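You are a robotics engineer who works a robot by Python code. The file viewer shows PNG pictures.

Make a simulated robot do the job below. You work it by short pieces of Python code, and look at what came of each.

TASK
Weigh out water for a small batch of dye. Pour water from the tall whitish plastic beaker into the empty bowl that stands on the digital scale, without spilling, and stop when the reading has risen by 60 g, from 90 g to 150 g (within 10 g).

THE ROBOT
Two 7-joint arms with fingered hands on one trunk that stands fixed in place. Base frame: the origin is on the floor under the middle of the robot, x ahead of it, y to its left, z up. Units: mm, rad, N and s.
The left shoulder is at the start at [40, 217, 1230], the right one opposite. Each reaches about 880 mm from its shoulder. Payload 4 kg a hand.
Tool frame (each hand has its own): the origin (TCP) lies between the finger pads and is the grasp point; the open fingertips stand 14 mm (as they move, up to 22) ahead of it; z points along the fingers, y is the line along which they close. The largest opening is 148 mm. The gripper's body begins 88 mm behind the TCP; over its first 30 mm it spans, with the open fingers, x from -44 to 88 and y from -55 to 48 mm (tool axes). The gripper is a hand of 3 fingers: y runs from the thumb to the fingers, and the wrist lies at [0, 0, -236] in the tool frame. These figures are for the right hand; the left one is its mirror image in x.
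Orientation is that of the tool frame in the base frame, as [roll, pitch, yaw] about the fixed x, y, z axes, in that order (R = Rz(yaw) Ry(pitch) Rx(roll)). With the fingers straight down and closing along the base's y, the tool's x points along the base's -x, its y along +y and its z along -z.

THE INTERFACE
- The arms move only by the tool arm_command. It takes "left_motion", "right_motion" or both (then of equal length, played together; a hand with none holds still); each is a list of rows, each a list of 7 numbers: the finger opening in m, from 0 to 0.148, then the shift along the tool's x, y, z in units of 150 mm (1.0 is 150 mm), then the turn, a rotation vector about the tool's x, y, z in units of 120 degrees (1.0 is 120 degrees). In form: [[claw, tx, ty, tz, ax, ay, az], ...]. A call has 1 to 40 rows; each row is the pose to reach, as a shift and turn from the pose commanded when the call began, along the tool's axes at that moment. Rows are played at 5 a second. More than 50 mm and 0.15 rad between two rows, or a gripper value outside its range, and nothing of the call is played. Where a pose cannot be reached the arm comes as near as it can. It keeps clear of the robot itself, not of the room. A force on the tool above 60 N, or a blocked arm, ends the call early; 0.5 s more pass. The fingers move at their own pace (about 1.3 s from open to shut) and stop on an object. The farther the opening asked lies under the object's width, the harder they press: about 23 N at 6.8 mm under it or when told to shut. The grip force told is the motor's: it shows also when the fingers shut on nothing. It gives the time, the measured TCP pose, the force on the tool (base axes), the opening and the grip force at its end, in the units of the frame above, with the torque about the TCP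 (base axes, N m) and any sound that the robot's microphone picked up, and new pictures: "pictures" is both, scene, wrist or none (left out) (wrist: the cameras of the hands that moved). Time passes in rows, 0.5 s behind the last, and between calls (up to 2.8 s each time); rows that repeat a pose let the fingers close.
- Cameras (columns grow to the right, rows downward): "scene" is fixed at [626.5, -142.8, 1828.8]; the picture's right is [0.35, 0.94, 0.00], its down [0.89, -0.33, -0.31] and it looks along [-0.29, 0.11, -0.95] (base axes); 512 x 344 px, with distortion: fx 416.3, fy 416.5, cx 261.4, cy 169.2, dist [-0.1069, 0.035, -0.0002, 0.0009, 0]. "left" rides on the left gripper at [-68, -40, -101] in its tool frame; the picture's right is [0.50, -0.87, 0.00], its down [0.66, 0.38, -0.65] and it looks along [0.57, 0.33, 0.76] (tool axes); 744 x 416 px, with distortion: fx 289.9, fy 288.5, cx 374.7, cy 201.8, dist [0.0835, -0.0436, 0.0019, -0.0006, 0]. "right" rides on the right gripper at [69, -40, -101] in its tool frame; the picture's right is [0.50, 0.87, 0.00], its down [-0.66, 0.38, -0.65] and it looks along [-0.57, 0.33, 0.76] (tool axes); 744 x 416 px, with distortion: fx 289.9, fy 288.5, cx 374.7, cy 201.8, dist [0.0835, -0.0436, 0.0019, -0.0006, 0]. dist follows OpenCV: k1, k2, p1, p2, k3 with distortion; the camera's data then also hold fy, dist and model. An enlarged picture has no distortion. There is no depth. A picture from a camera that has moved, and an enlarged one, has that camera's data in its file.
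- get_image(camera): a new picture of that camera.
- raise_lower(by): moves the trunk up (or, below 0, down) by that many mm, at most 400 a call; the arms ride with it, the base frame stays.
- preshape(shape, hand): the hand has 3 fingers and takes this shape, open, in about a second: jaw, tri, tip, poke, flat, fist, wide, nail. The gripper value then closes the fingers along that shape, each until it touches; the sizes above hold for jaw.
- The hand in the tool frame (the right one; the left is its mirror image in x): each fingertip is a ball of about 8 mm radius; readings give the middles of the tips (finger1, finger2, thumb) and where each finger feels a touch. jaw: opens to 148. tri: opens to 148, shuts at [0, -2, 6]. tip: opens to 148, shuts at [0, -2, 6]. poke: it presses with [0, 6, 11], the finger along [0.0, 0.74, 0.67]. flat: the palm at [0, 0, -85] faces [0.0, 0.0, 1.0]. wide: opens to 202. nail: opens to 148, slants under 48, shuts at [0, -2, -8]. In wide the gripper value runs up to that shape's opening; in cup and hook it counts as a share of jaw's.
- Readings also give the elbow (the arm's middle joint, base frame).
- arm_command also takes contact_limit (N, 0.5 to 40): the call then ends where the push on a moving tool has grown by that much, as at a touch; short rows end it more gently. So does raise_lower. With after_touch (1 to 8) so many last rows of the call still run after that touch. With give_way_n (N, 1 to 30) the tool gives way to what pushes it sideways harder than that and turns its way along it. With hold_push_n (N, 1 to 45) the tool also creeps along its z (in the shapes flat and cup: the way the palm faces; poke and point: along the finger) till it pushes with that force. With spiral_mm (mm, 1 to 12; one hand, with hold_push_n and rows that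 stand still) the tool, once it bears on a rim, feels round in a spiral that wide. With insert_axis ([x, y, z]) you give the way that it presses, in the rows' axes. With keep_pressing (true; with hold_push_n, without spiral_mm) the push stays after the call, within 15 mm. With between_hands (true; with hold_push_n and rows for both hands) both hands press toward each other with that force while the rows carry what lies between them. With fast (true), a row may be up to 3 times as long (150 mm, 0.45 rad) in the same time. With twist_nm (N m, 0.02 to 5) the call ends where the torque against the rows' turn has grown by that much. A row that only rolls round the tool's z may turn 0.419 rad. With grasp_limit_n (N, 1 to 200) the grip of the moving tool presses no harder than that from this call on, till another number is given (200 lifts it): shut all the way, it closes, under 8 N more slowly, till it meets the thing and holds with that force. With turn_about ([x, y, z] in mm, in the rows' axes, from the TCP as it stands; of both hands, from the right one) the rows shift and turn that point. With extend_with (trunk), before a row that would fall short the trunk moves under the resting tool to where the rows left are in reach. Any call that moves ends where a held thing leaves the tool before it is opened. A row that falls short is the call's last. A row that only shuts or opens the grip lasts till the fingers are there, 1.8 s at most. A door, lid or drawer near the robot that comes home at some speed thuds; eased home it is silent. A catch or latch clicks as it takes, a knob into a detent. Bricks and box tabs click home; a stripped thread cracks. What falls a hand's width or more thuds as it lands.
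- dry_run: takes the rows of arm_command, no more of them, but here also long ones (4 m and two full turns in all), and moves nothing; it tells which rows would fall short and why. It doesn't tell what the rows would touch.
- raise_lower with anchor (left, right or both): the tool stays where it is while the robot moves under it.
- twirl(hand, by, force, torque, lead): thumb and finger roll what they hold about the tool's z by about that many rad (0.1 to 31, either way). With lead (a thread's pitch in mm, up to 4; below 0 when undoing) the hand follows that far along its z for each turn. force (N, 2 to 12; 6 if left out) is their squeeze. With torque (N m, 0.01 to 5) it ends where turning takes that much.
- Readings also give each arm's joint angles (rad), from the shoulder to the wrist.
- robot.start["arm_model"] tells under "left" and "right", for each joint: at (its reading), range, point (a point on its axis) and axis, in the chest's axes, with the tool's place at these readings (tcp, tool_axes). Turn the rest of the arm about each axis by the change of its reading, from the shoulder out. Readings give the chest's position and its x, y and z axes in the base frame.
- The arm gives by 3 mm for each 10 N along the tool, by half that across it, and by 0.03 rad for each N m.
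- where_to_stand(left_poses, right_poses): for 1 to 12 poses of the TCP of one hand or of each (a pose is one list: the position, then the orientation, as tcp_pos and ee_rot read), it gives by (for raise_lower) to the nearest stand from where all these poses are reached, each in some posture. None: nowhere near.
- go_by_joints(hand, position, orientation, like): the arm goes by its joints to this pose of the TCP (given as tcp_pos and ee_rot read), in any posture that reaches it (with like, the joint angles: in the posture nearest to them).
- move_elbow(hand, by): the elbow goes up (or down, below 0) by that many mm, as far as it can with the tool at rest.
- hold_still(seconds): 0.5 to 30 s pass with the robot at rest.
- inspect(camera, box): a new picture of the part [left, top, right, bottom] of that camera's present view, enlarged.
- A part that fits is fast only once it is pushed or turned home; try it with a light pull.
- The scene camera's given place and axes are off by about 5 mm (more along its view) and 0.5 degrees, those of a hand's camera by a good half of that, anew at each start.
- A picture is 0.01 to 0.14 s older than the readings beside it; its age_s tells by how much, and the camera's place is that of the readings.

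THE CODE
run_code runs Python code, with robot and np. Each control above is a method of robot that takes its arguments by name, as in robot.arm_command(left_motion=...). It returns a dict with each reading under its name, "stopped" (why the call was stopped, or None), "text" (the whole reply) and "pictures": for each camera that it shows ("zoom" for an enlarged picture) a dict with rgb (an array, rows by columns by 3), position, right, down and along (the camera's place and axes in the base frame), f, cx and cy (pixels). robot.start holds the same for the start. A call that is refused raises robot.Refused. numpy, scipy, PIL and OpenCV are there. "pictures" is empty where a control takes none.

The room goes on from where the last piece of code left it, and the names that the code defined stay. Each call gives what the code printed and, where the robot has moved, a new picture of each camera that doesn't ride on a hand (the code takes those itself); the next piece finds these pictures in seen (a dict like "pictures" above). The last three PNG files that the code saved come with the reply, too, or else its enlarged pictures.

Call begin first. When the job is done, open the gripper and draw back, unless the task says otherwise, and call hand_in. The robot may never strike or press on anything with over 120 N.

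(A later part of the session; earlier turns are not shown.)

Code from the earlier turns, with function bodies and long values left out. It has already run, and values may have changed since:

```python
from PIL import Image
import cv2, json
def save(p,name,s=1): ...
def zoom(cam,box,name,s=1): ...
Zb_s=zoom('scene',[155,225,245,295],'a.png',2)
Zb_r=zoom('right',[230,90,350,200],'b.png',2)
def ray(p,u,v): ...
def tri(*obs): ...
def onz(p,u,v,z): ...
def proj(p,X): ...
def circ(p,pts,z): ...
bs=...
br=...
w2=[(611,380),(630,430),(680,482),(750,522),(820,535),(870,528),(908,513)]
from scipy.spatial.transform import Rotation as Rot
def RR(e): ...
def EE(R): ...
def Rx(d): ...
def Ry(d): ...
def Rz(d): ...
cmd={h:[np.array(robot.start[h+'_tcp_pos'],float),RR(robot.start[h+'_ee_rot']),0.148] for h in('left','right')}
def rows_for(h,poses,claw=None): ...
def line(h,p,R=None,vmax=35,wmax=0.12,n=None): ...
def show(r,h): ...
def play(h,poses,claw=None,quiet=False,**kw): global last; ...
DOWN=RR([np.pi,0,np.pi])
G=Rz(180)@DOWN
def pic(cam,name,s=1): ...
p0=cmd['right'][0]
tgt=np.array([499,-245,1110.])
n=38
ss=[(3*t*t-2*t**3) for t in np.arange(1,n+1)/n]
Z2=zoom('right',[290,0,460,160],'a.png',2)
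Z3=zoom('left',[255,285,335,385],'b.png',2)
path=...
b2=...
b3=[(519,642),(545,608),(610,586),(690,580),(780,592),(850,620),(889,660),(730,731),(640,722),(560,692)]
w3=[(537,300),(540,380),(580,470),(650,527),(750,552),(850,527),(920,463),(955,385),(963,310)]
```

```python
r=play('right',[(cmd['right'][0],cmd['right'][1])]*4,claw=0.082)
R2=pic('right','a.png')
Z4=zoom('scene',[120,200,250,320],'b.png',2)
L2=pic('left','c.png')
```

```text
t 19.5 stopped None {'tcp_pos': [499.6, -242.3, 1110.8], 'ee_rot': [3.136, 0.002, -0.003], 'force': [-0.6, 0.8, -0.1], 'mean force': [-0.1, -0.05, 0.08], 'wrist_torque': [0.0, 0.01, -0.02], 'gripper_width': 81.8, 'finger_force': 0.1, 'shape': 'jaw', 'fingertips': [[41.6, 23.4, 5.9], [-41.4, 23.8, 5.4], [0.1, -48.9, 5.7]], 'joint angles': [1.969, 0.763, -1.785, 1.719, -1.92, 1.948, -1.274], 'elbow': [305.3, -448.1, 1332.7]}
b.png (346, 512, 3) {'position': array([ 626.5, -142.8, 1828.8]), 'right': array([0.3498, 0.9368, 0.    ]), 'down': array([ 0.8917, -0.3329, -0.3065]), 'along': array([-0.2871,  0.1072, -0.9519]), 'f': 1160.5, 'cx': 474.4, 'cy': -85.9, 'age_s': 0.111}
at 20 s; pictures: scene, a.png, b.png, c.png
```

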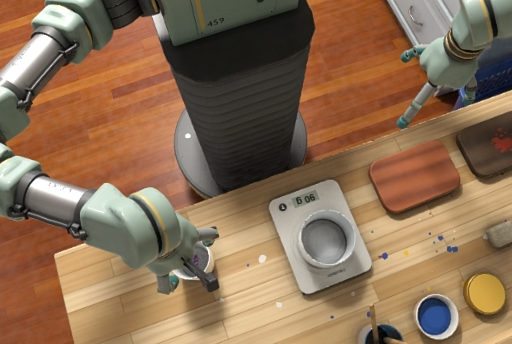

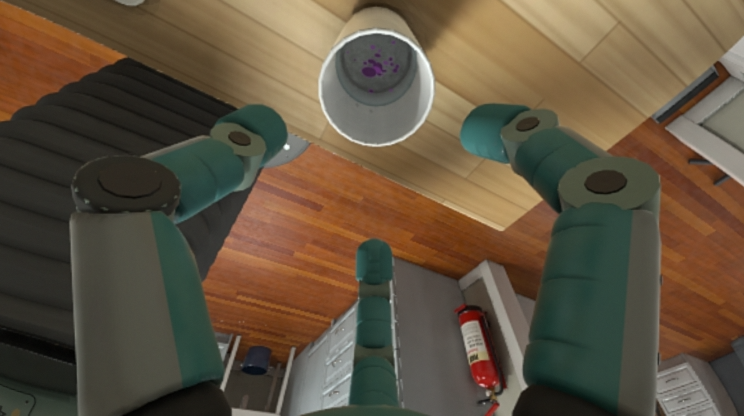

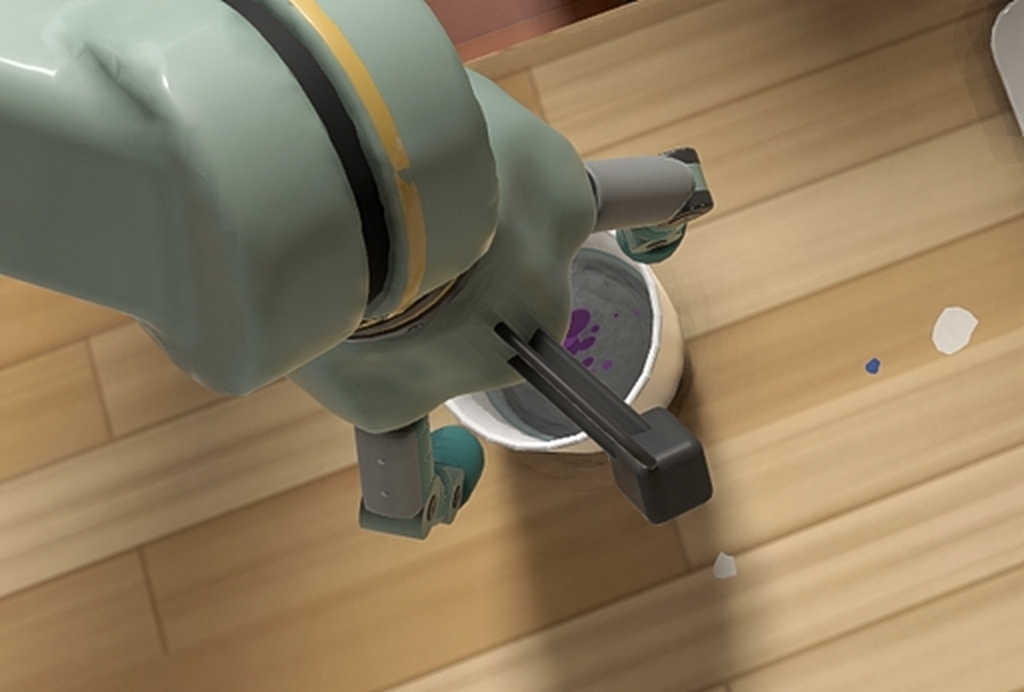

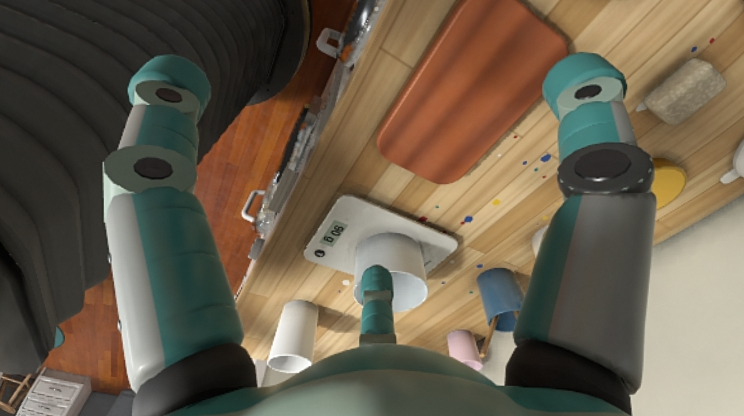

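```python
def meas(r,h): return np.array(r[h+'_tcp_pos'],float),RR(r[h+'_ee_rot'])
pm,Rm=meas(last,'right')
for nm,uv in [('knuckle',(128,181)),('distal',(240,138)),('prox inner',(205,300)),('prox inner2',(225,380))]:
    o,d=ray(R2,*uv); o=Rm.T@(o-pm); d=Rm.T@d; print(nm,(o+d*(10-o[0])/d[0]).round())
ax=np.array(L2['right']); Rl=Rot.from_rotvec(-ax*np.radians(-22)).as_matrix()
print('new view dir',Rl@np.array(L2['along']))
RL=Rl@cmd['left'][1]
pl=line('left',(400,250,1130),RL)
print(robot.dry_run(left_motion=rows_for('left',pl))['text'])
```

```text
knuckle [ 10. -64. -54.]
distal [ 10. -52. -24.]
prox inner [ 10. -41. -74.]
prox inner2 [ 10. -33. -85.]
new view dir [ 0.16459888 -0.2793425  -0.94603854]
every row is in reach
left fingertips at the last pose, as now bent (base frame): [[317.0, 250.0, 1140.0], [436.0, 187.0, 1094.0], [440.0, 321.0, 1140.0]]
at 20 s; pictures: scene
```

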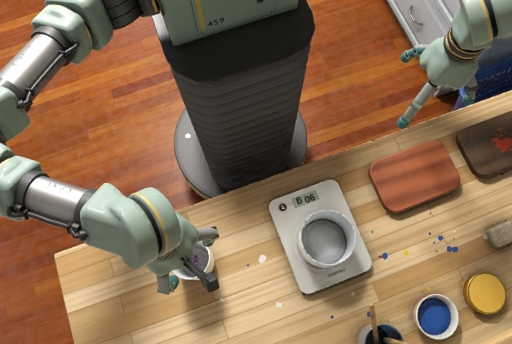

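```python
Rl=Rot.from_rotvec(ax*np.radians(-24)).as_matrix()
print('new view dir',Rl@np.array(L2['along']))
RL=Rl@cmd['left'][1]
pl=line('left',(400,240,1110),RL)
t=robot.dry_run(left_motion=rows_for('left',pl))['text']; print(t)
if t.startswith('every'): play('left',pl)
r=play('right',[(cmd['right'][0],cmd['right'][1])]*2,claw=0.135,quiet=True)
r=play('right',line('right',(498.5,-246,1030),G,vmax=20))
R3=pic('right','a.png'); L3=pic('left','b.png')
```

```text
new view dir [ 0.4572783  -0.78183582 -0.42396136]
every row is in reach
left fingertips at the last pose, as now bent (base frame): [[320.0, 236.0, 1087.0], [437.0, 174.0, 1138.0], [443.0, 307.0, 1088.0]]
t 21.2 stopped None {'tcp_pos': [398.7, 240.4, 1109.5], 'ee_rot': [2.926, -0.359, -0.48], 'force': [0.9, 0.2, -0.1], 'wrist_torque': [0.02, 0.01, 0.0], 'gripper_width': 147.9, 'finger_force': 0.1, 'shape': 'jaw', 'fingertips': [[-71.5, 41.4, 5.9], [71.4, 39.7, 5.9], [-0.7, -82.1, 6.6]], 'joint angles': [1.304, 1.105, -0.805, 2.251, -2.037, 2.007, 1.531], 'elbow': [222.9, 532.8, 1191.1]}
t 24.6 stopped None {'tcp_pos': [497.1, -246.3, 1031.1], 'ee_rot': [3.136, 0.002, -0.003], 'force': [-0.4, -0.2, -0.5], 'wrist_torque': [0.01, 0.03, 0.01], 'gripper_width': 136.5, 'finger_force': 0.1, 'shape': 'jaw', 'fingertips': [[65.6, 38.2, 5.2], [-66.2, 38.4, 6.7], [0.9, -74.9, 6.6]], 'joint angles': [1.827, 0.792, -1.791, 1.785, -1.977, 1.815, -1.169], 'elbow': [308.9, -456.4, 1284.0]}
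at 25 s; pictures: scene, a.png, b.png
```

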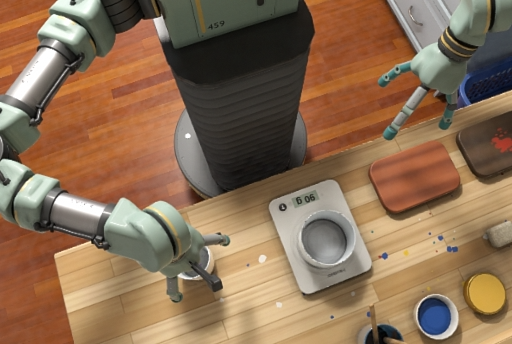

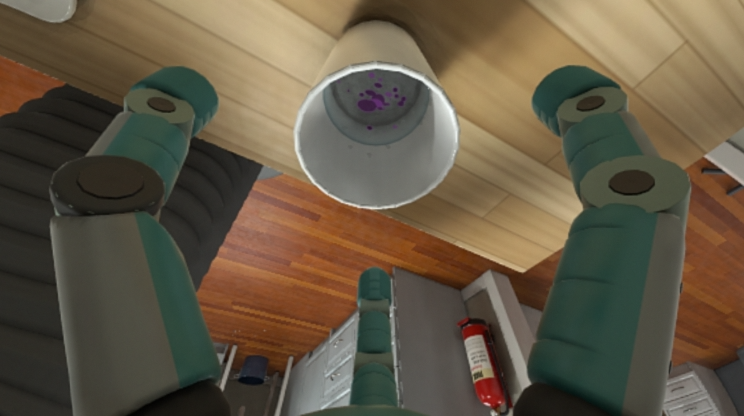

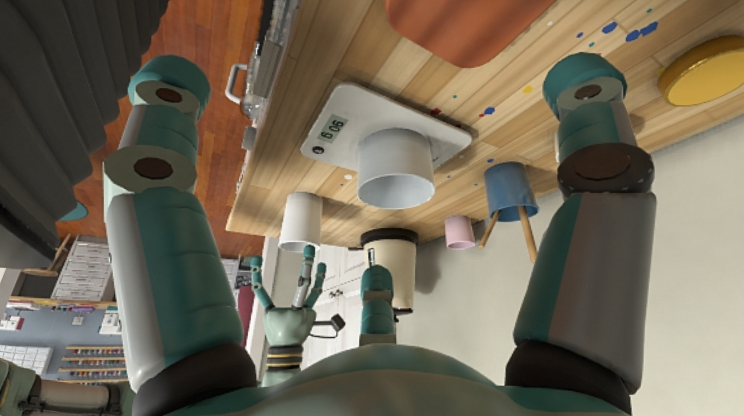

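```python
def circ1(p,pts,z): return circ(p,[(2*u,2*v) for u,v in pts],z)
pts=[(294,135),(303,100),(335,72),(377,62),(420,72),(450,100),(460,135),(448,175),(415,201),(377,209),(338,201),(305,174)]
for z in (1000,1003,1006): print(circ1(R3,pts,z))
print('weight empty',robot.hold_still(seconds=2)['text'])
r=play('right',line('right',(499.5,-244.8,965),G,vmax=12),contact_limit=4)
R4=pic('right','a.png')
Z5=zoom('left',[230,170,380,370],'b.png',1.5)
```

```text
(array([ 498.2, -246.7]), np.float64(42.7), np.float64(0.25))
(array([ 499.8, -245.8]), np.float64(41.7), np.float64(0.24))
(array([ 501.3, -244.8]), np.float64(40.7), np.float64(0.24))
weight empty t: 26.6
left_tcp_pos: [399.2, 240.2, 1109.6]
left_ee_rot: [2.925, -0.359, -0.48]
left_force: [0.8, 0.4, -0.2]
left_mean force: [0.0, 0.14, -0.12]
left_wrist_torque: [-0.01, 0.05, 0.02]
left_gripper_width: 147.9
left_finger_force: 0.1
left_shape: jaw
left_fingertips: [[-71.5, 41.4, 5.9], [71.4, 39.7, 5.9], [-0.7, -82.1, 6.6]]
left_joint angles: [1.304, 1.103, -0.805, 2.25, -2.037, 2.007, 1.531]
left_elbow: [222.9, 532.8, 1191.1]
right_tcp_pos: [497.2, -246.5, 1031.1]
right_ee_rot: [3.136, 0.002, -0.003]
right_force: [0.8, -0.4, -0.1]
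right_mean force: [-0.07, -0.04, 0.06]
right_wrist_torque: [-0.02, -0.02, 0.0]
right_gripper_width: 136.5
right_finger_force: 0.0
right_shape: jaw
right_fingertips: [[65.6, 38.2, 5.2], [-66.2, 38.4, 6.7], [0.9, -74.9, 6.6]]
right_joint angles: [1.827, 0.792, -1.791, 1.784, -1.977, 1.815, -1.171]
right_elbow: [308.9, -456.4, 1284.0]
trunk travel left (down, up): [-391.0, 115.0]
chest position: [5.5, 0.7, 1219.4]
chest axes: [[1.0, 0.0, -0.0041], [0.0, 1.0, -0.0004], [0.0041, 0.0004, 1.0]]
t 29.9 stopped None {'tcp_pos': [499.1, -245.1, 965.5], 'ee_rot': [3.136, 0.002, -0.003], 'force': [0.2, 1.1, 0.1], 'wrist_torque': [0.01, 0.0, -0.03], 'gripper_width': 136.5, 'finger_force': 0.0, 'shape': 'jaw', 'fingertips': [[65.6, 38.2, 5.2], [-66.2, 38.4, 6.7], [0.9, -74.9, 6.6]], 'joint angles': [1.693, 0.791, -1.803, 1.789, -2.039, 1.696, -1.098], 'elbow': [316.3, -454.1, 1247.8]}
b.png (417, 744, 3) {'position': array([ 343.4,  338.3, 1171.2]), 'right': array([8.641e-01, 5.033e-01, 5.000e-04]), 'down': array([ 0.2148, -0.3696,  0.904 ]), 'along': array([ 0.4552, -0.781 , -0.4275]), 'f': 614.5, 'cx': 516.9, 'cy': 67.6, 'age_s': 0.113}
at 30 s; pictures: scene, a.png, b.png
```

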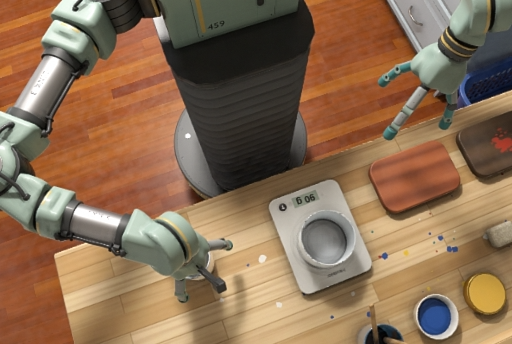

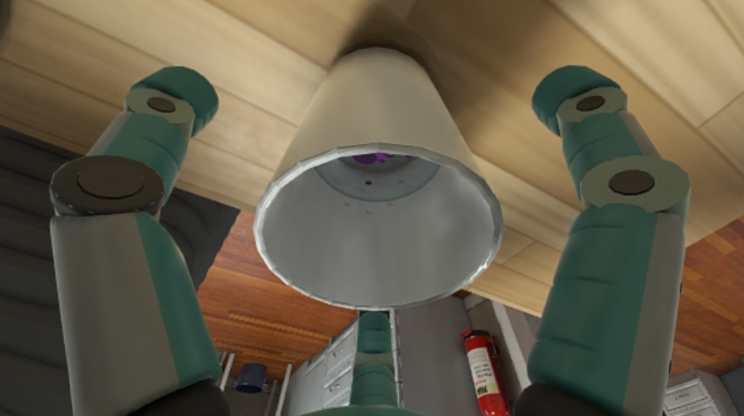

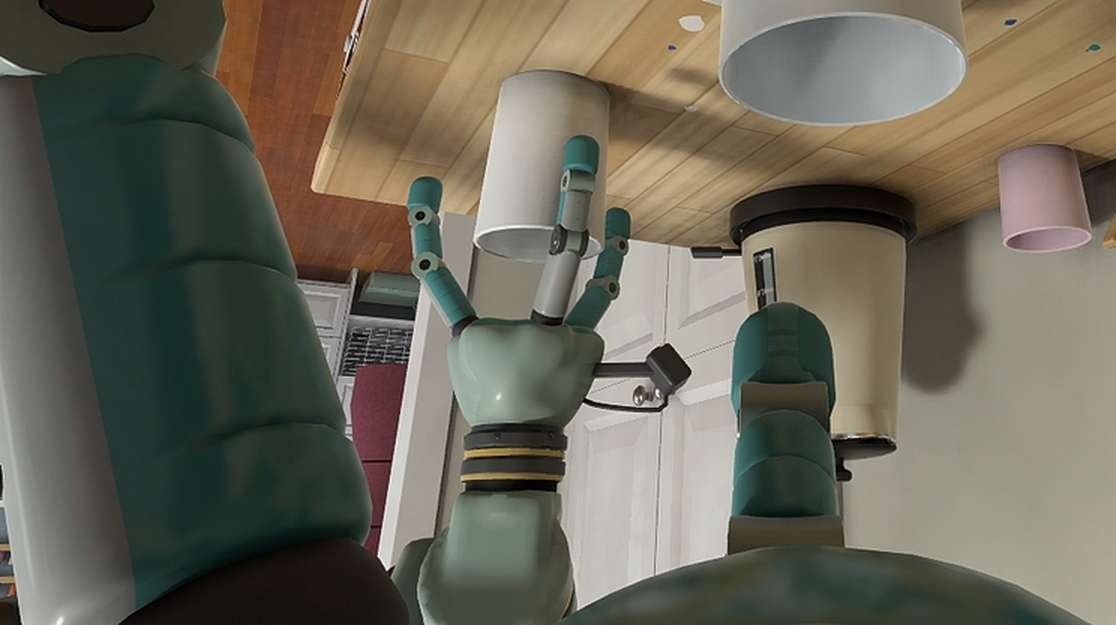

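```python
P=(cmd['right'][0],cmd['right'][1])
cl=[0.12,0.105,0.095,0.090,0.086,0.082,0.078,0.074,0.070,0.066,0.06,0.06,0.06]
r=play('right',[P]*len(cl),claw=cl,grasp_limit_n=16)
print(r['text'])
R5=pic('right','a.png')
Z5=zoom('left',[260,180,350,320],'b.png',1.5)
```

```text
t 34.8 stopped None {'tcp_pos': [499.1, -244.8, 965.2], 'ee_rot': [3.136, 0.002, -0.003], 'force': [1.0, 0.8, 0.5], 'mean force': [0.03, 0.1, 0.02], 'wrist_torque': [0.02, 0.01, -0.01], 'gripper_width': 74.1, 'finger_force': 15.9, 'shape': 'jaw', 'fingertips': [[38.2, 23.3, 5.9], [-37.8, 22.5, 5.5], [-0.3, -46.4, 6.1]], 'touch': [[33.9, 19.8, 5.8], [-33.7, 19.0, 4.9], [0.5, -41.2, 4.8]], 'joint angles': [1.693, 0.791, -1.803, 1.789, -2.039, 1.695, -1.098], 'elbow': [315.0, -456.4, 1248.3]}
t: 34.8
left_tcp_pos: [399.9, 240.6, 1110.1]
left_ee_rot: [2.925, -0.359, -0.48]
left_force: [0.7, 0.4, -0.6]
left_mean force: [-0.14, -0.01, -0.11]
left_wrist_torque: [-0.01, 0.06, 0.03]
left_gripper_width: 147.9
left_finger_force: 0.1
left_shape: jaw
left_fingertips: [[-71.5, 41.4, 5.9], [71.4, 39.7, 5.9], [-0.7, -82.1, 6.6]]
left_joint angles: [1.304, 1.103, -0.805, 2.25, -2.037, 2.007, 1.531]
left_elbow: [222.9, 532.8, 1191.1]
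right_tcp_pos: [499.1, -244.8, 965.2]
right_ee_rot: [3.136, 0.002, -0.003]
right_force: [1.0, 0.8, 0.5]
right_mean force: [0.03, 0.1, 0.02]
right_wrist_torque: [0.02, 0.01, -0.01]
right_gripper_width: 74.1
right_finger_force: 15.9
right_shape: jaw
right_fingertips: [[38.2, 23.3, 5.9], [-37.8, 22.5, 5.5], [-0.3, -46.4, 6.1]]
right_touch: [[33.9, 19.8, 5.8], [-33.7, 19.0, 4.9], [0.5, -41.2, 4.8]]
right_joint angles: [1.693, 0.791, -1.803, 1.789, -2.039, 1.695, -1.098]
right_elbow: [315.0, -456.4, 1248.3]
right joints allow a turn about the tool's z of: [4.538, -1.92]
trunk travel left (down, up): [-391.0, 115.0]
chest position: [5.6, 0.7, 1219.4]
chest axes: [[1.0, 0.0, -0.0042], [0.0, 1.0, -0.0004], [0.0042, 0.0004, 1.0]]
b.png (417, 744, 3) {'position': array([ 343.4,  338.3, 1171.2]), 'right': array([8.641e-01, 5.033e-01, 5.000e-04]), 'down': array([ 0.2148, -0.3696,  0.904 ]), 'along': array([ 0.4552, -0.7811, -0.4275]), 'f': 870.3, 'cx': 578.4, 'cy': 65.6, 'age_s': 0.107}
at 35 s; pictures: scene, a.png, b.png
```

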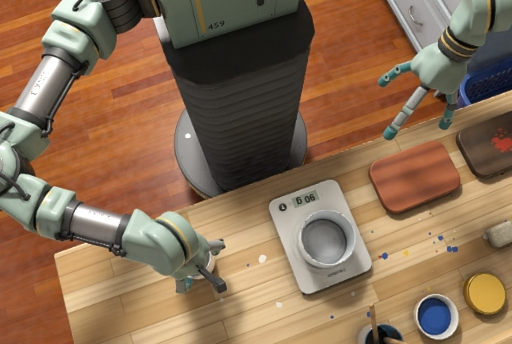

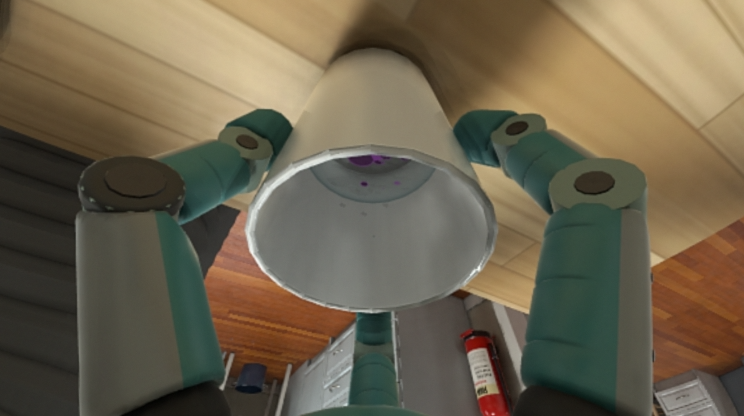

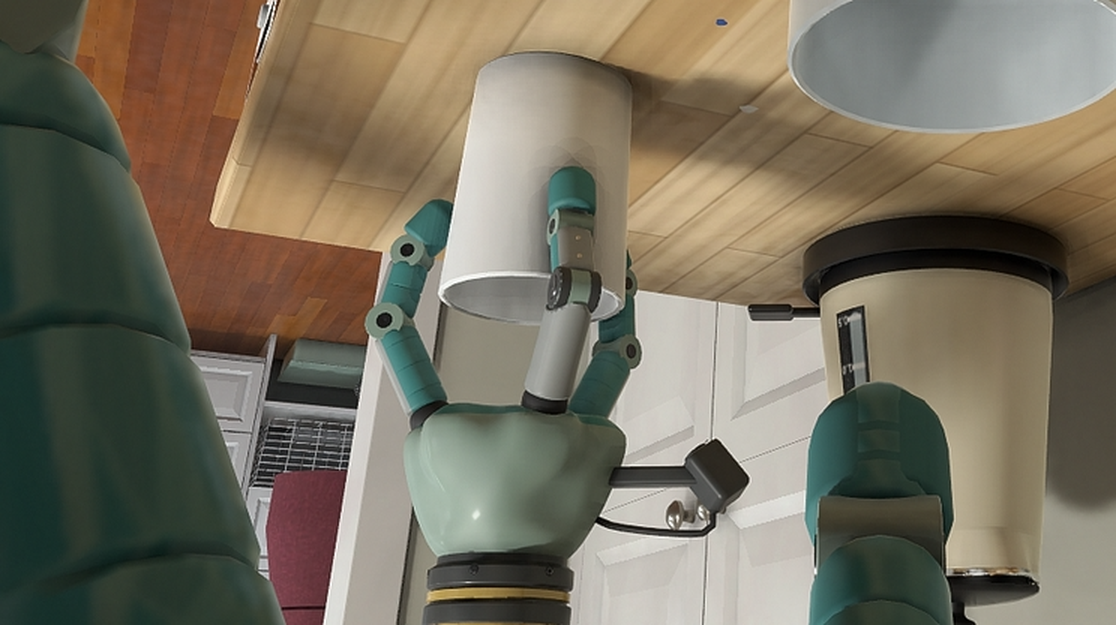

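```python
r=play('right',line('right',(499.5,-244.8,990),G,vmax=5))
r=robot.hold_still(seconds=3); show(r,'right')
R6=pic('right','a.png')
Z6=zoom('right',[220,110,530,330],'b.png',2)
```

```text
t 36.8 stopped None {'tcp_pos': [498.5, -244.4, 989.8], 'ee_rot': [3.136, 0.002, -0.003], 'force': [0.4, -0.1, -1.5], 'wrist_torque': [0.02, 0.0, -0.03], 'gripper_width': 74.1, 'finger_force': 16.1, 'shape': 'jaw', 'fingertips': [[38.2, 23.3, 5.9], [-37.5, 21.1, 4.6], [-0.3, -46.4, 6.1]], 'touch': [[34.6, 19.4, 5.2], [-34.5, 17.5, 4.4], [0.0, -40.4, 4.8]], 'joint angles': [1.742, 0.791, -1.798, 1.789, -2.016, 1.74, -1.124], 'elbow': [314.3, -459.0, 1259.9]}
t 39.8 stopped None {'tcp_pos': [498.6, -244.4, 989.8], 'ee_rot': [3.136, 0.002, -0.003], 'force': [0.1, -0.1, -2.2], 'mean force': [-0.12, -0.02, -1.87], 'wrist_torque': [-0.02, -0.01, 0.02], 'gripper_width': 74.4, 'finger_force': 16.0, 'shape': 'jaw', 'fingertips': [[38.6, 22.0, 5.7], [-37.5, 21.1, 4.6], [-0.3, -46.4, 6.1]], 'touch': [[33.8, 18.9, 5.3], [-33.6, 18.4, 5.4], [-0.6, -41.4, 4.9]], 'joint angles': [1.742, 0.791, -1.798, 1.787, -2.014, 1.74, -1.124], 'elbow': [314.3, -459.0, 1259.9]}
b.png (417, 744, 3) {'position': array([ 567.1, -204.5, 1090.2]), 'right': array([ 0.4983, -0.867 ,  0.0046]), 'down': array([-0.6549, -0.3729,  0.6572]), 'along': array([-0.5682, -0.3304, -0.7537]), 'f': 553.4, 'cx': 371.1, 'cy': 175.0, 'age_s': 0.112}
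at 40 s; pictures: scene, a.png, b.png
```

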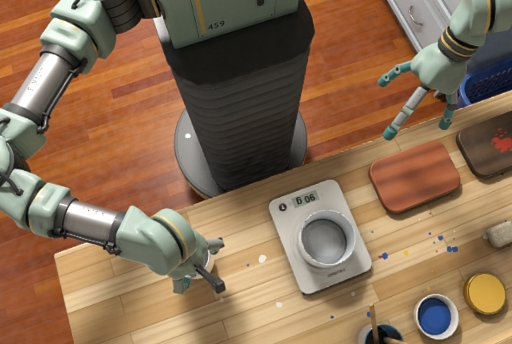

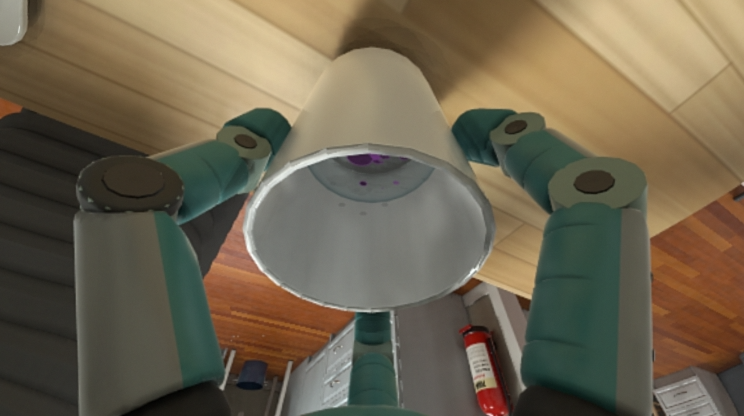

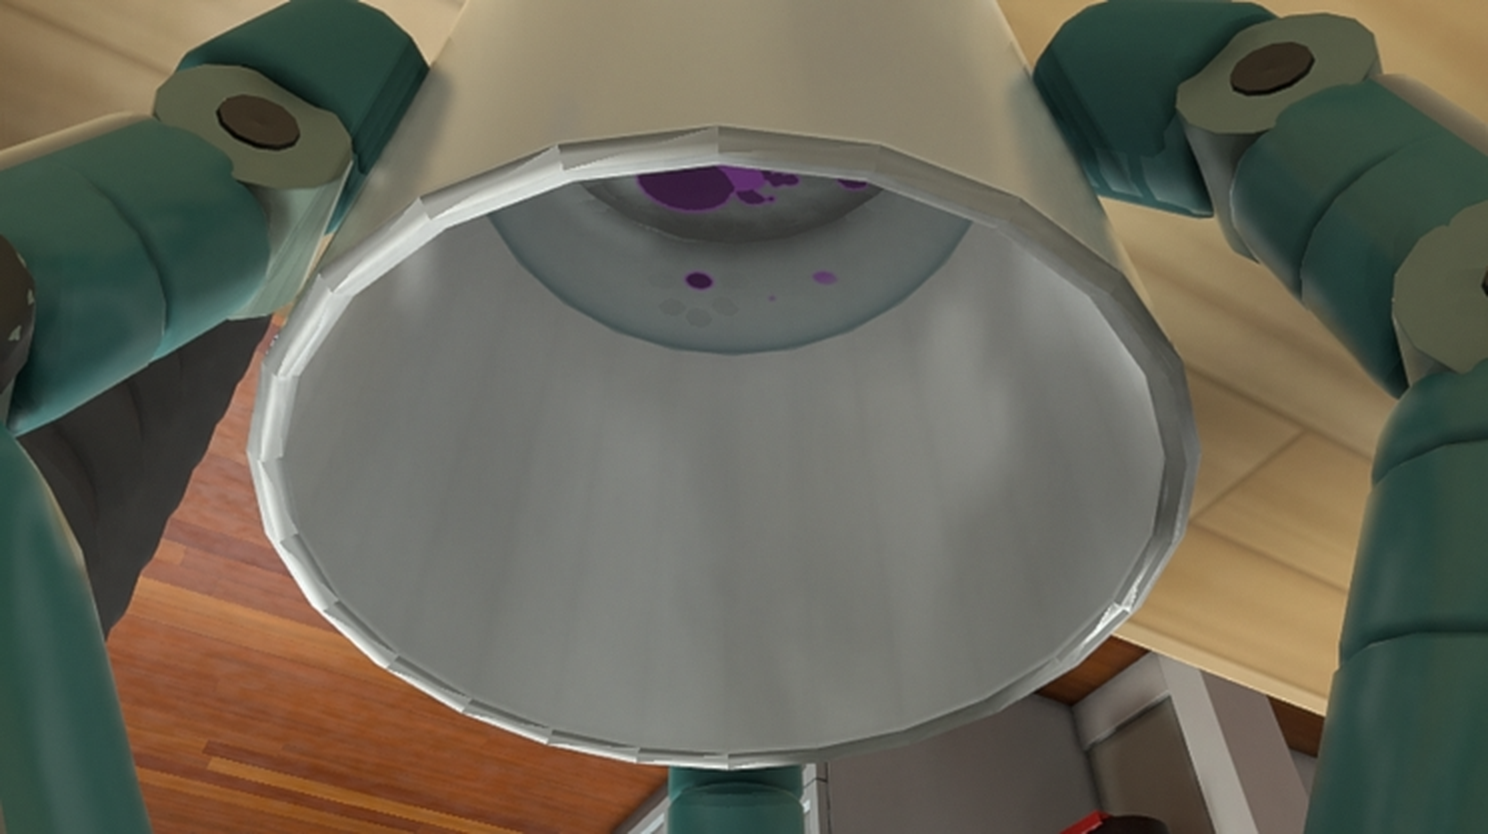

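```python
# volume kept below the lip against tilt
zz,xx,yy=np.meshgrid(np.arange(0.5,104,1.),np.arange(-40,40.1,1.),np.arange(-40,40.1,1.),indexing='ij')
rad=34.2+zz*(39.4-34.2)/104; ins=xx**2+yy**2<rad**2
print('fill',(ins&(zz<40)).sum()/1000)
for th in range(56,84,2):
    t=np.radians(th); h=(zz-104)*np.cos(t)-(yy-39.4)*np.sin(t); print(th,round((ins&(h<0)).sum()/1000),end='; ')
print()
LIP=np.array([0,40.,-38])
def pose_at(th,lip):
    R=Rx(th)@G; return (np.array(lip,float)-R@LIP,R)
r=play('right',line('right',(499.5,-244.8,1090),G,vmax=15),quiet=True)
pa=pose_at(0,(555,30,1128))
pl=line('right',pa[0],G,vmax=18)
print(robot.dry_run(right_motion=rows_for('right',pl))['text'])
r=play('right',pl)
R7=pic('right','a.png'); L7=pic('left','b.png')
```

```text
fill 155.732
56 188; 58 171; 60 154; 62 138; 64 122; 66 107; 68 92; 70 78; 72 65; 74 53; 76 41; 78 31; 80 21; 82 13; 
every row is in reach
right fingertips at the last pose, as now bent (base frame): [[593.0, 49.0, 1085.0], [516.0, 50.0, 1086.0], [554.0, 117.0, 1085.0]]
t 48.8 stopped None {'tcp_pos': [553.1, 71.3, 1091.6], 'ee_rot': [-3.142, 0.0, -0.004], 'force': [0.2, 0.8, -2.5], 'wrist_torque': [0.02, 0.03, -0.01], 'gripper_width': 74.9, 'finger_force': 16.5, 'shape': 'jaw', 'fingertips': [[39.2, 21.5, 6.1], [-37.8, 19.0, 5.5], [0.0, -47.1, 5.9]], 'touch': [[34.5, 17.8, 6.2], [-34.2, 17.5, 5.2], [0.3, -41.6, 5.6]], 'joint angles': [1.859, -0.068, -1.723, 1.025, -1.859, 1.915, -1.115], 'elbow': [388.8, -160.7, 1315.9]}
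at 49 s; pictures: scene, a.png, b.png
```

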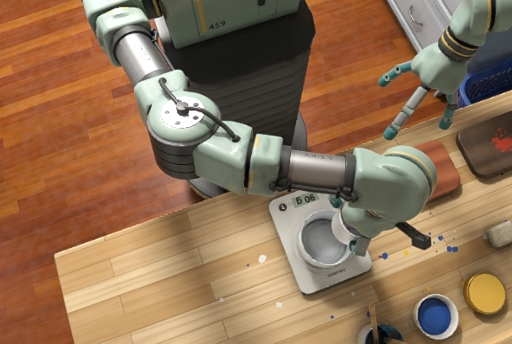

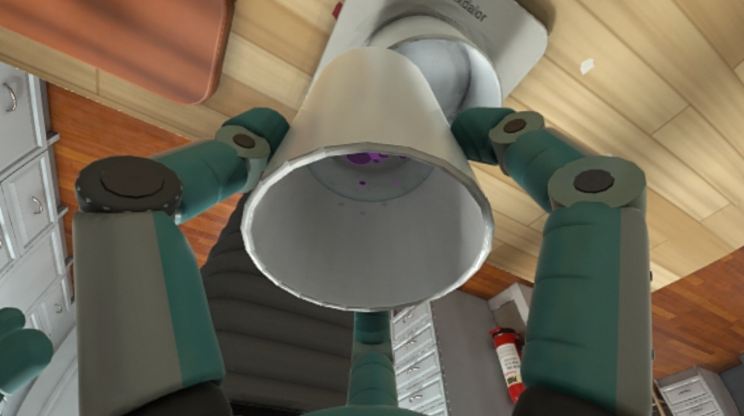

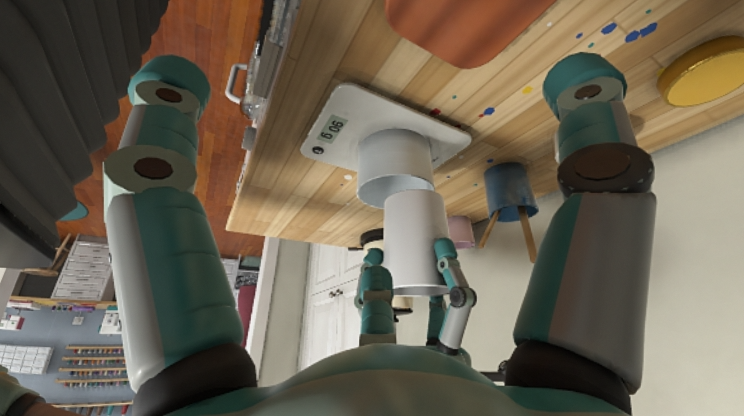

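```python
def grip(r): print(r['t'],r['right_gripper_width'],r['right_finger_force'],r['right_fingertips'],r.get('right_touch'),r.get('right_mean force'),r['stopped'])
for i in range(4):
    r=robot.hold_still(seconds=4); grip(r)
R8=pic('right','a.png')
```

```text
52.8 75.0 15.9 [[37.8, 20.2, 6.1], [-39.1, 20.2, 5.3], [0.0, -47.1, 5.9]] [[34.2, 17.9, 6.4], [-34.7, 16.6, 4.6], [-0.8, -41.3, 4.5]] [0.01, 0.11, -1.92] None
56.8 75.0 15.9 [[39.6, 21.6, 6.3], [-37.9, 20.4, 5.6], [-0.1, -47.2, 5.1]] [[34.4, 17.7, 6.8], [-34.8, 17.8, 4.7], [-0.6, -43.0, 5.1]] [0.06, 0.04, -1.93] None
60.8 75.0 16.0 [[39.6, 21.6, 6.3], [-37.9, 20.4, 5.6], [-0.1, -47.2, 5.1]] [[35.4, 18.3, 6.6], [-35.1, 17.4, 4.5], [-0.2, -42.0, 4.8]] [0.01, 0.0, -1.89] None
64.8 75.0 15.8 [[38.8, 20.6, 5.8], [-37.9, 20.4, 5.6], [-0.1, -47.2, 5.1]] [[35.4, 16.8, 6.2], [-34.1, 17.5, 5.4], [0.7, -41.9, 5.1]] [-0.14, -0.05, -1.9] None
at 65 s; pictures: scene, a.png
```

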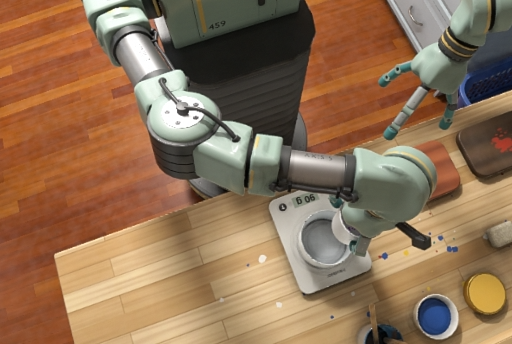

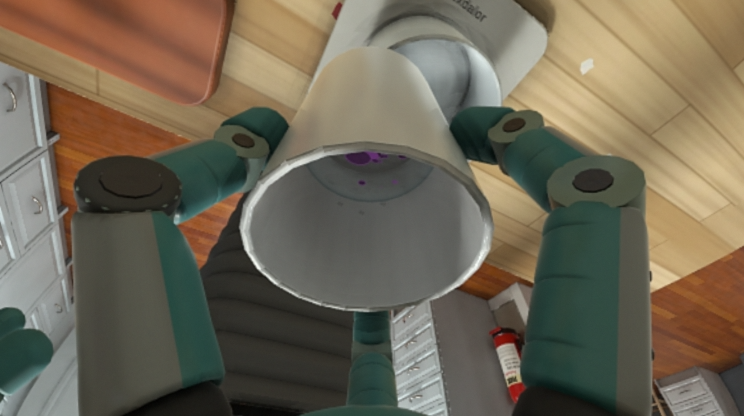

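```python
def lip_for(th):
    return np.array([556,np.interp(th,[0,30],[30,42]),np.interp(th,[0,15,25,35,45,52,58,62,66,70],[1128,1122,1105,1075,1050,1035,1024,1020,1017,1015])])
TH=0.
def tilt(to,rate,hold=0,smooth=True,**kw):
    global TH
    n=max(1,int(np.ceil(abs(to-TH)/rate*5*(1.5 if smooth else 1))))
    ts=np.arange(1,n+1)/n; ss=3*ts**2-2*ts**3 if smooth else ts
    ths=list(TH+(to-TH)*ss)+[to]*hold
    r=play('right',[pose_at(t,lip_for(t)) for t in ths],quiet=True,**kw); TH=to
    return r
def state(r):
    p,R=meas(r,'right'); print('TH',TH,'tilt',round(np.degrees(np.arccos(-R[2,2])),2),'lip',(p+R@LIP).round(1),'elbow',r['right_elbow']); grip(r)
print(robot.dry_run(right_motion=rows_for('right',[pose_at(t,lip_for(t)) for t in range(2,81,2)]))['text'])
r=tilt(48,10,hold=2); state(r)
R9=pic('right','a.png'); Z9=zoom('left',[290,70,520,300],'b.png',1.5)
```

```text
every row is in reach
right fingertips at the last pose, as now bent (base frame): [[594.0, 89.0, 1028.0], [517.0, 88.0, 1028.0], [555.0, 100.0, 1094.0]]
TH 48 tilt 47.7 lip [ 553.7   41.5 1044.6] elbow [389.3, -300.4, 1150.0]
72.4 74.8 16.4 [[39.0, 20.9, 5.8], [-39.4, 19.6, 5.9], [-0.1, -47.2, 5.1]] [[34.5, 17.6, 5.7], [-35.5, 16.6, 4.4], [-0.3, -41.9, 4.9]] [-0.77, 0.15, -2.11] None
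b.png (417, 744, 3) {'position': array([ 342.4,  339. , 1170.8]), 'right': array([0.8649, 0.502 , 0.002 ]), 'down': array([ 0.2131, -0.3707,  0.904 ]), 'along': array([ 0.4545, -0.7815, -0.4276]), 'f': 529.5, 'cx': 318.2, 'cy': 238.7, 'age_s': 0.129}
at 72 s; pictures: scene, a.png, b.png
```

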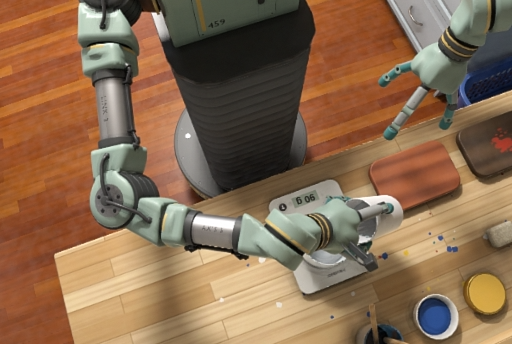

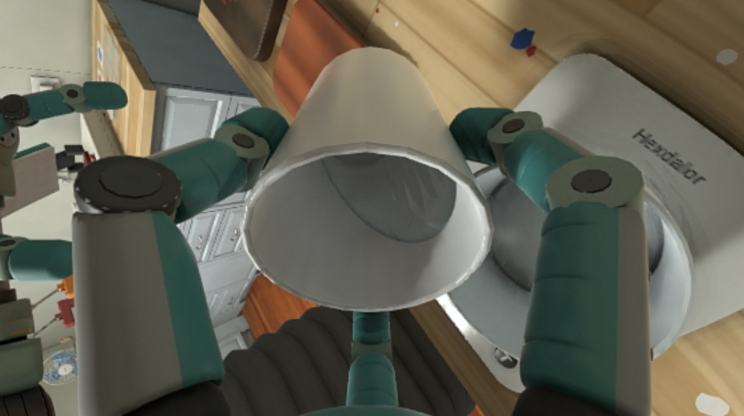

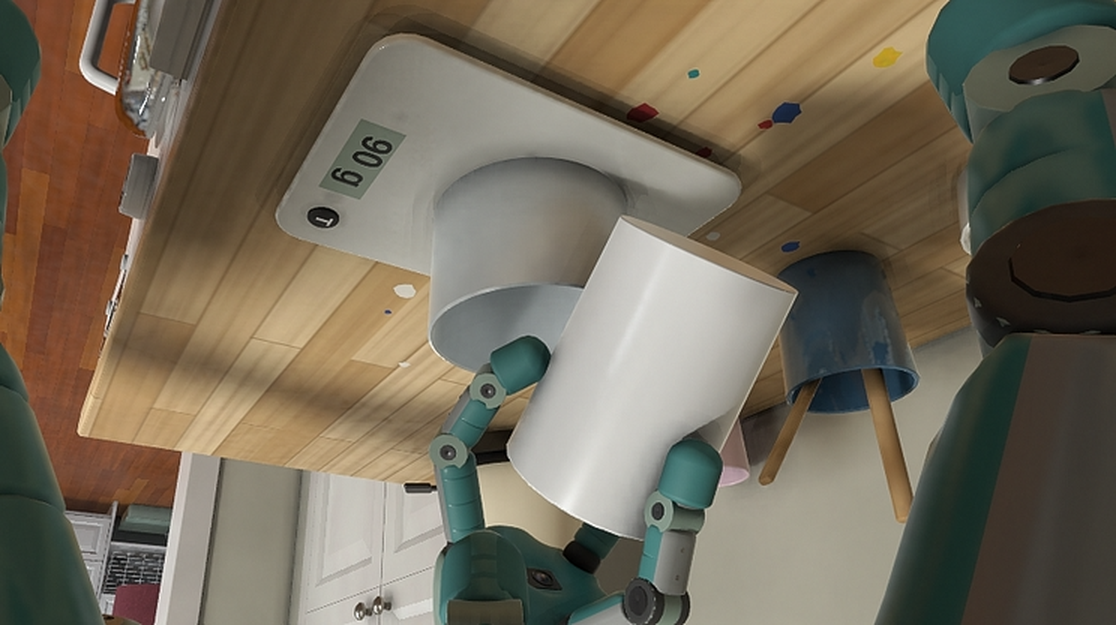

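```python
r=tilt(56,4,hold=3); state(r)
def overlay(p,r,name):
    pm,Rm=meas(r,'right'); im=cv2.resize(p['rgb'],None,fx=2,fy=2,interpolation=cv2.INTER_CUBIC)
    a=np.linspace(0,2*np.pi,48,endpoint=False)
    for pts,c in [(np.c_[555+56.3*np.cos(a),28+56.3*np.sin(a),988.5+0*a],(255,0,0)),(pm+np.c_[41.8*np.cos(a),-1.5+41.8*np.sin(a),-38+0*a]@Rm.T,(0,255,0)),((pm+Rm@LIP)-np.c_[0*a,0*a,a/2/np.pi*100],(255,255,0))]:
        for u,v in proj(p,pts): cv2.circle(im,(int(2*u+.5),int(2*v+.5)),2,c,-1)
    Image.fromarray(im).save(name)
R10=robot.get_image(camera='right')['pictures']['right']; overlay(R10,r,'a.png')
def display(name='d.png'):
    p=robot.inspect(camera='scene',box=[280,183,335,217])['pictures']['zoom']
    Image.fromarray(p['rgb'][::-1,::-1]).save(name); return p
display()
```

```text
TH 56 tilt 55.67 lip [ 553.9   42.5 1027.2] elbow [375.1, -308.9, 1114.0]
76.1 74.8 15.6 [[39.1, 19.6, 5.8], [-38.6, 20.1, 6.8], [-0.1, -47.2, 5.1]] [[35.0, 16.5, 5.8], [-33.5, 16.8, 5.0], [0.7, -42.1, 4.5]] [0.45, -0.12, -1.93] None
at 76 s; pictures: scene, a.png, d.png
```

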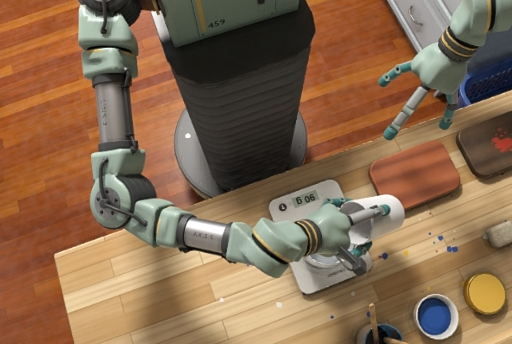

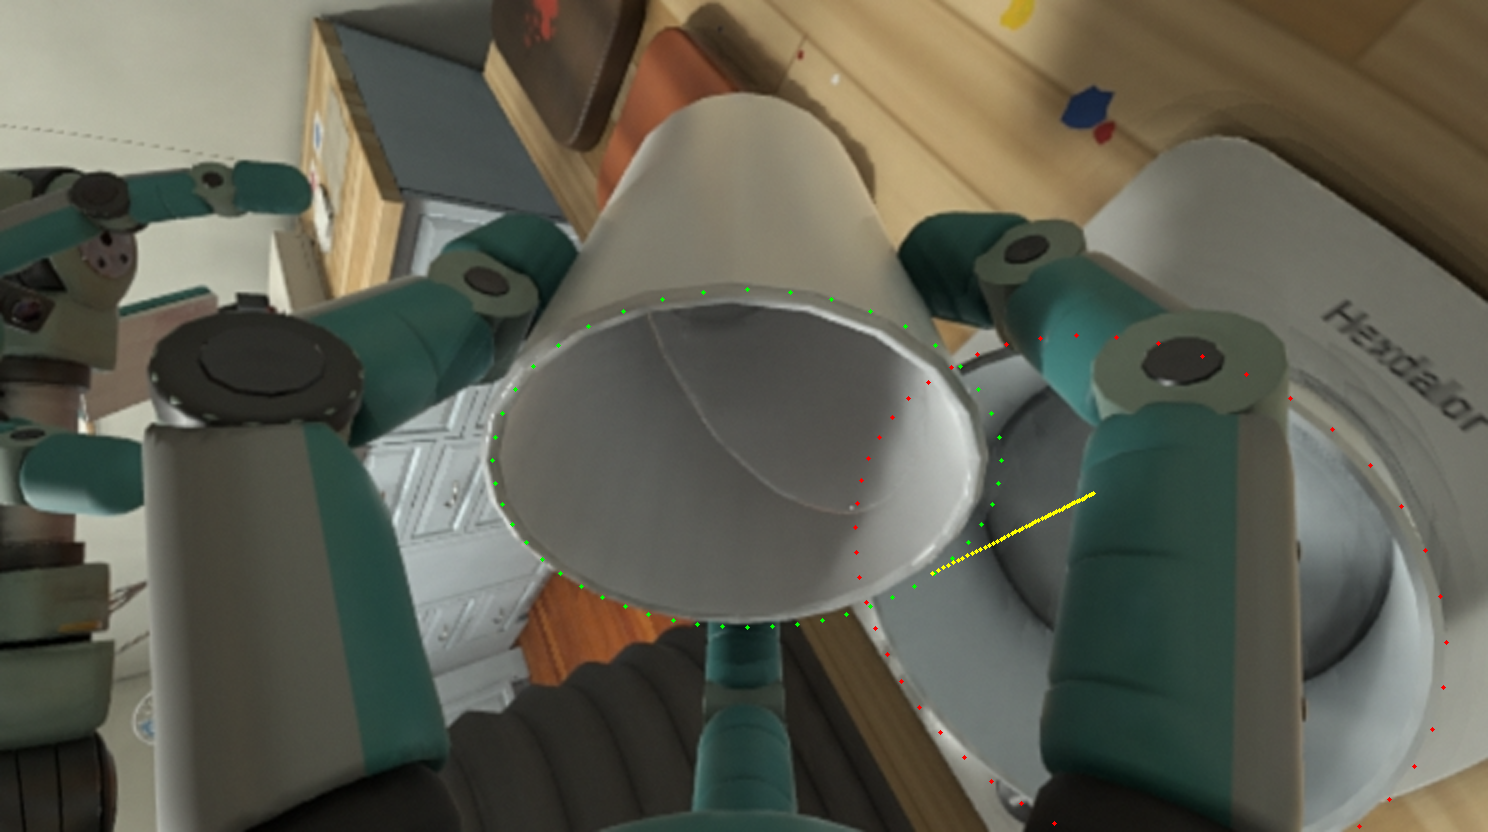

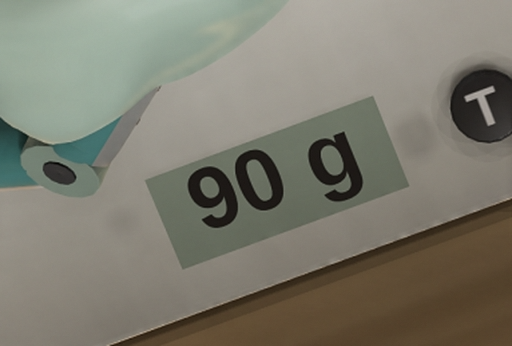

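```python
def watch(r,n=3,dt=1.0):
    ims=[]
    for i in range(n):
        p=robot.inspect(camera='scene',box=[280,183,335,217])['pictures']['zoom']
        im=np.ascontiguousarray(cv2.resize(p['rgb'][::-1,::-1],None,fx=.5,fy=.5,interpolation=cv2.INTER_AREA)); 
        cv2.putText(im,'t=%.1f'%r['t'],(5,165),cv2.FONT_HERSHEY_SIMPLEX,.5,(255,255,0),1); ims.append(im)
        if i<n-1: r=robot.hold_still(seconds=dt)
    Image.fromarray(np.hstack(ims)).save('d.png'); return r
r=tilt(61,3,hold=2); state(r)
Zr=zoom('right',[300,140,620,360],'a.png',1.5)
r=watch(r)
```

```text
TH 61 tilt 60.77 lip [ 553.4   41.4 1023.1] elbow [366.8, -314.1, 1095.2]
79.3 74.8 16.0 [[39.1, 19.6, 5.8], [-38.2, 19.5, 5.1], [-0.1, -47.2, 5.1]] [[35.5, 16.7, 6.0], [-35.2, 16.4, 4.3], [-0.7, -42.1, 4.9]] [0.04, -0.3, -2.16] None
a.png (417, 744, 3) {'position': array([ 622.2,   25.4, 1125.4]), 'right': array([ 0.4978, -0.4235, -0.7568]), 'down': array([-0.656 , -0.7547, -0.0091]), 'along': array([-0.5674,  0.501 , -0.6535]), 'f': 558.5, 'cx': 214.9, 'cy': 118.8, 'age_s': 0.122}
at 82 s; pictures: scene, a.png, d.png
```

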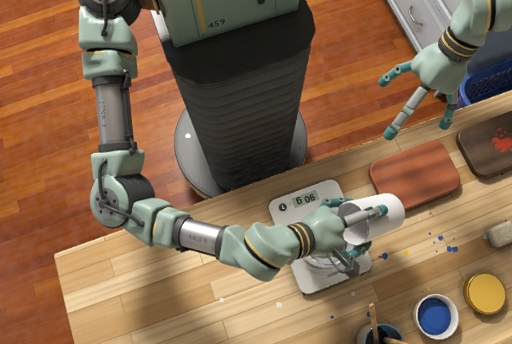

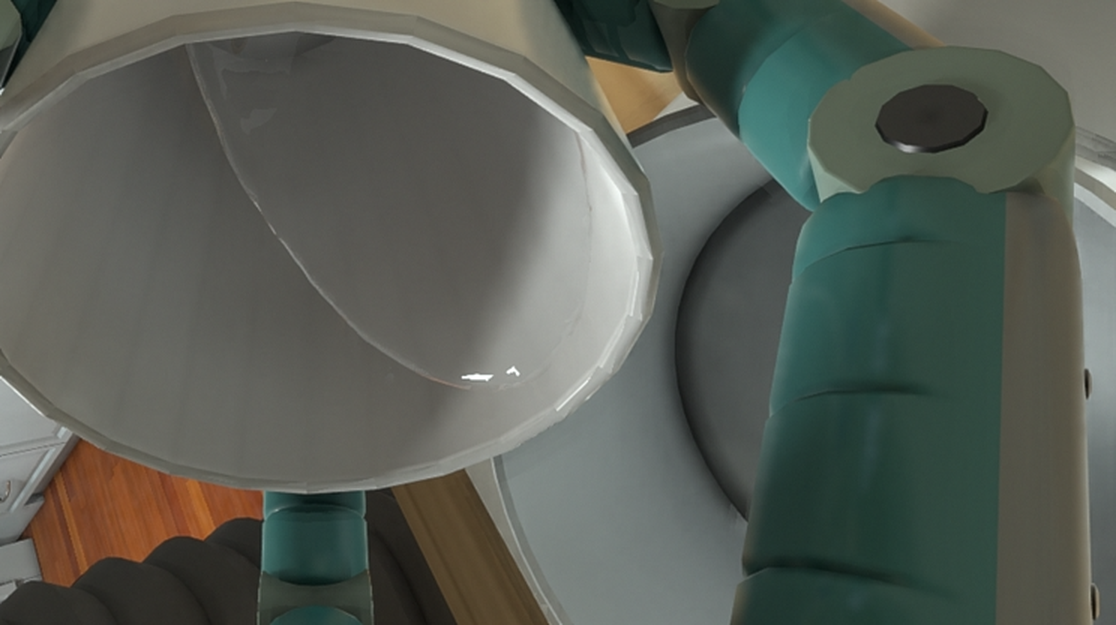

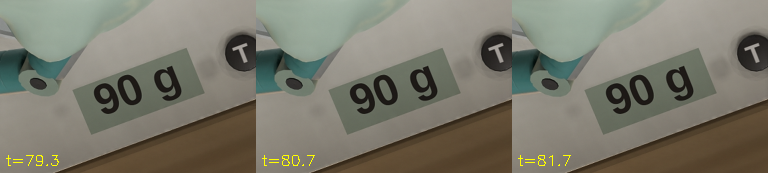

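```python
r=tilt(66,3,hold=2); state(r)
Zr=zoom('right',[300,140,620,360],'a.png',1.5)
r=watch(r,4)
```

```text
TH 66 tilt 65.69 lip [ 554.5   42.7 1018.6] elbow [358.0, -318.0, 1076.6]
85.0 74.8 15.7 [[39.1, 19.6, 5.8], [-39.4, 19.7, 4.9], [-0.1, -47.2, 5.1]] [[35.3, 17.1, 6.2], [-34.1, 15.7, 5.5], [0.3, -41.5, 5.0]] [0.15, 0.21, -2.38] None
a.png (417, 744, 3) {'position': array([ 622.4,   19.1, 1117.2]), 'right': array([ 0.5019, -0.3538, -0.7893]), 'down': array([-0.653 , -0.7533, -0.0776]), 'along': array([-0.5672,  0.5543, -0.6091]), 'f': 558.5, 'cx': 214.9, 'cy': 118.8, 'age_s': 0.125}
at 89 s; pictures: scene, a.png, d.png
```

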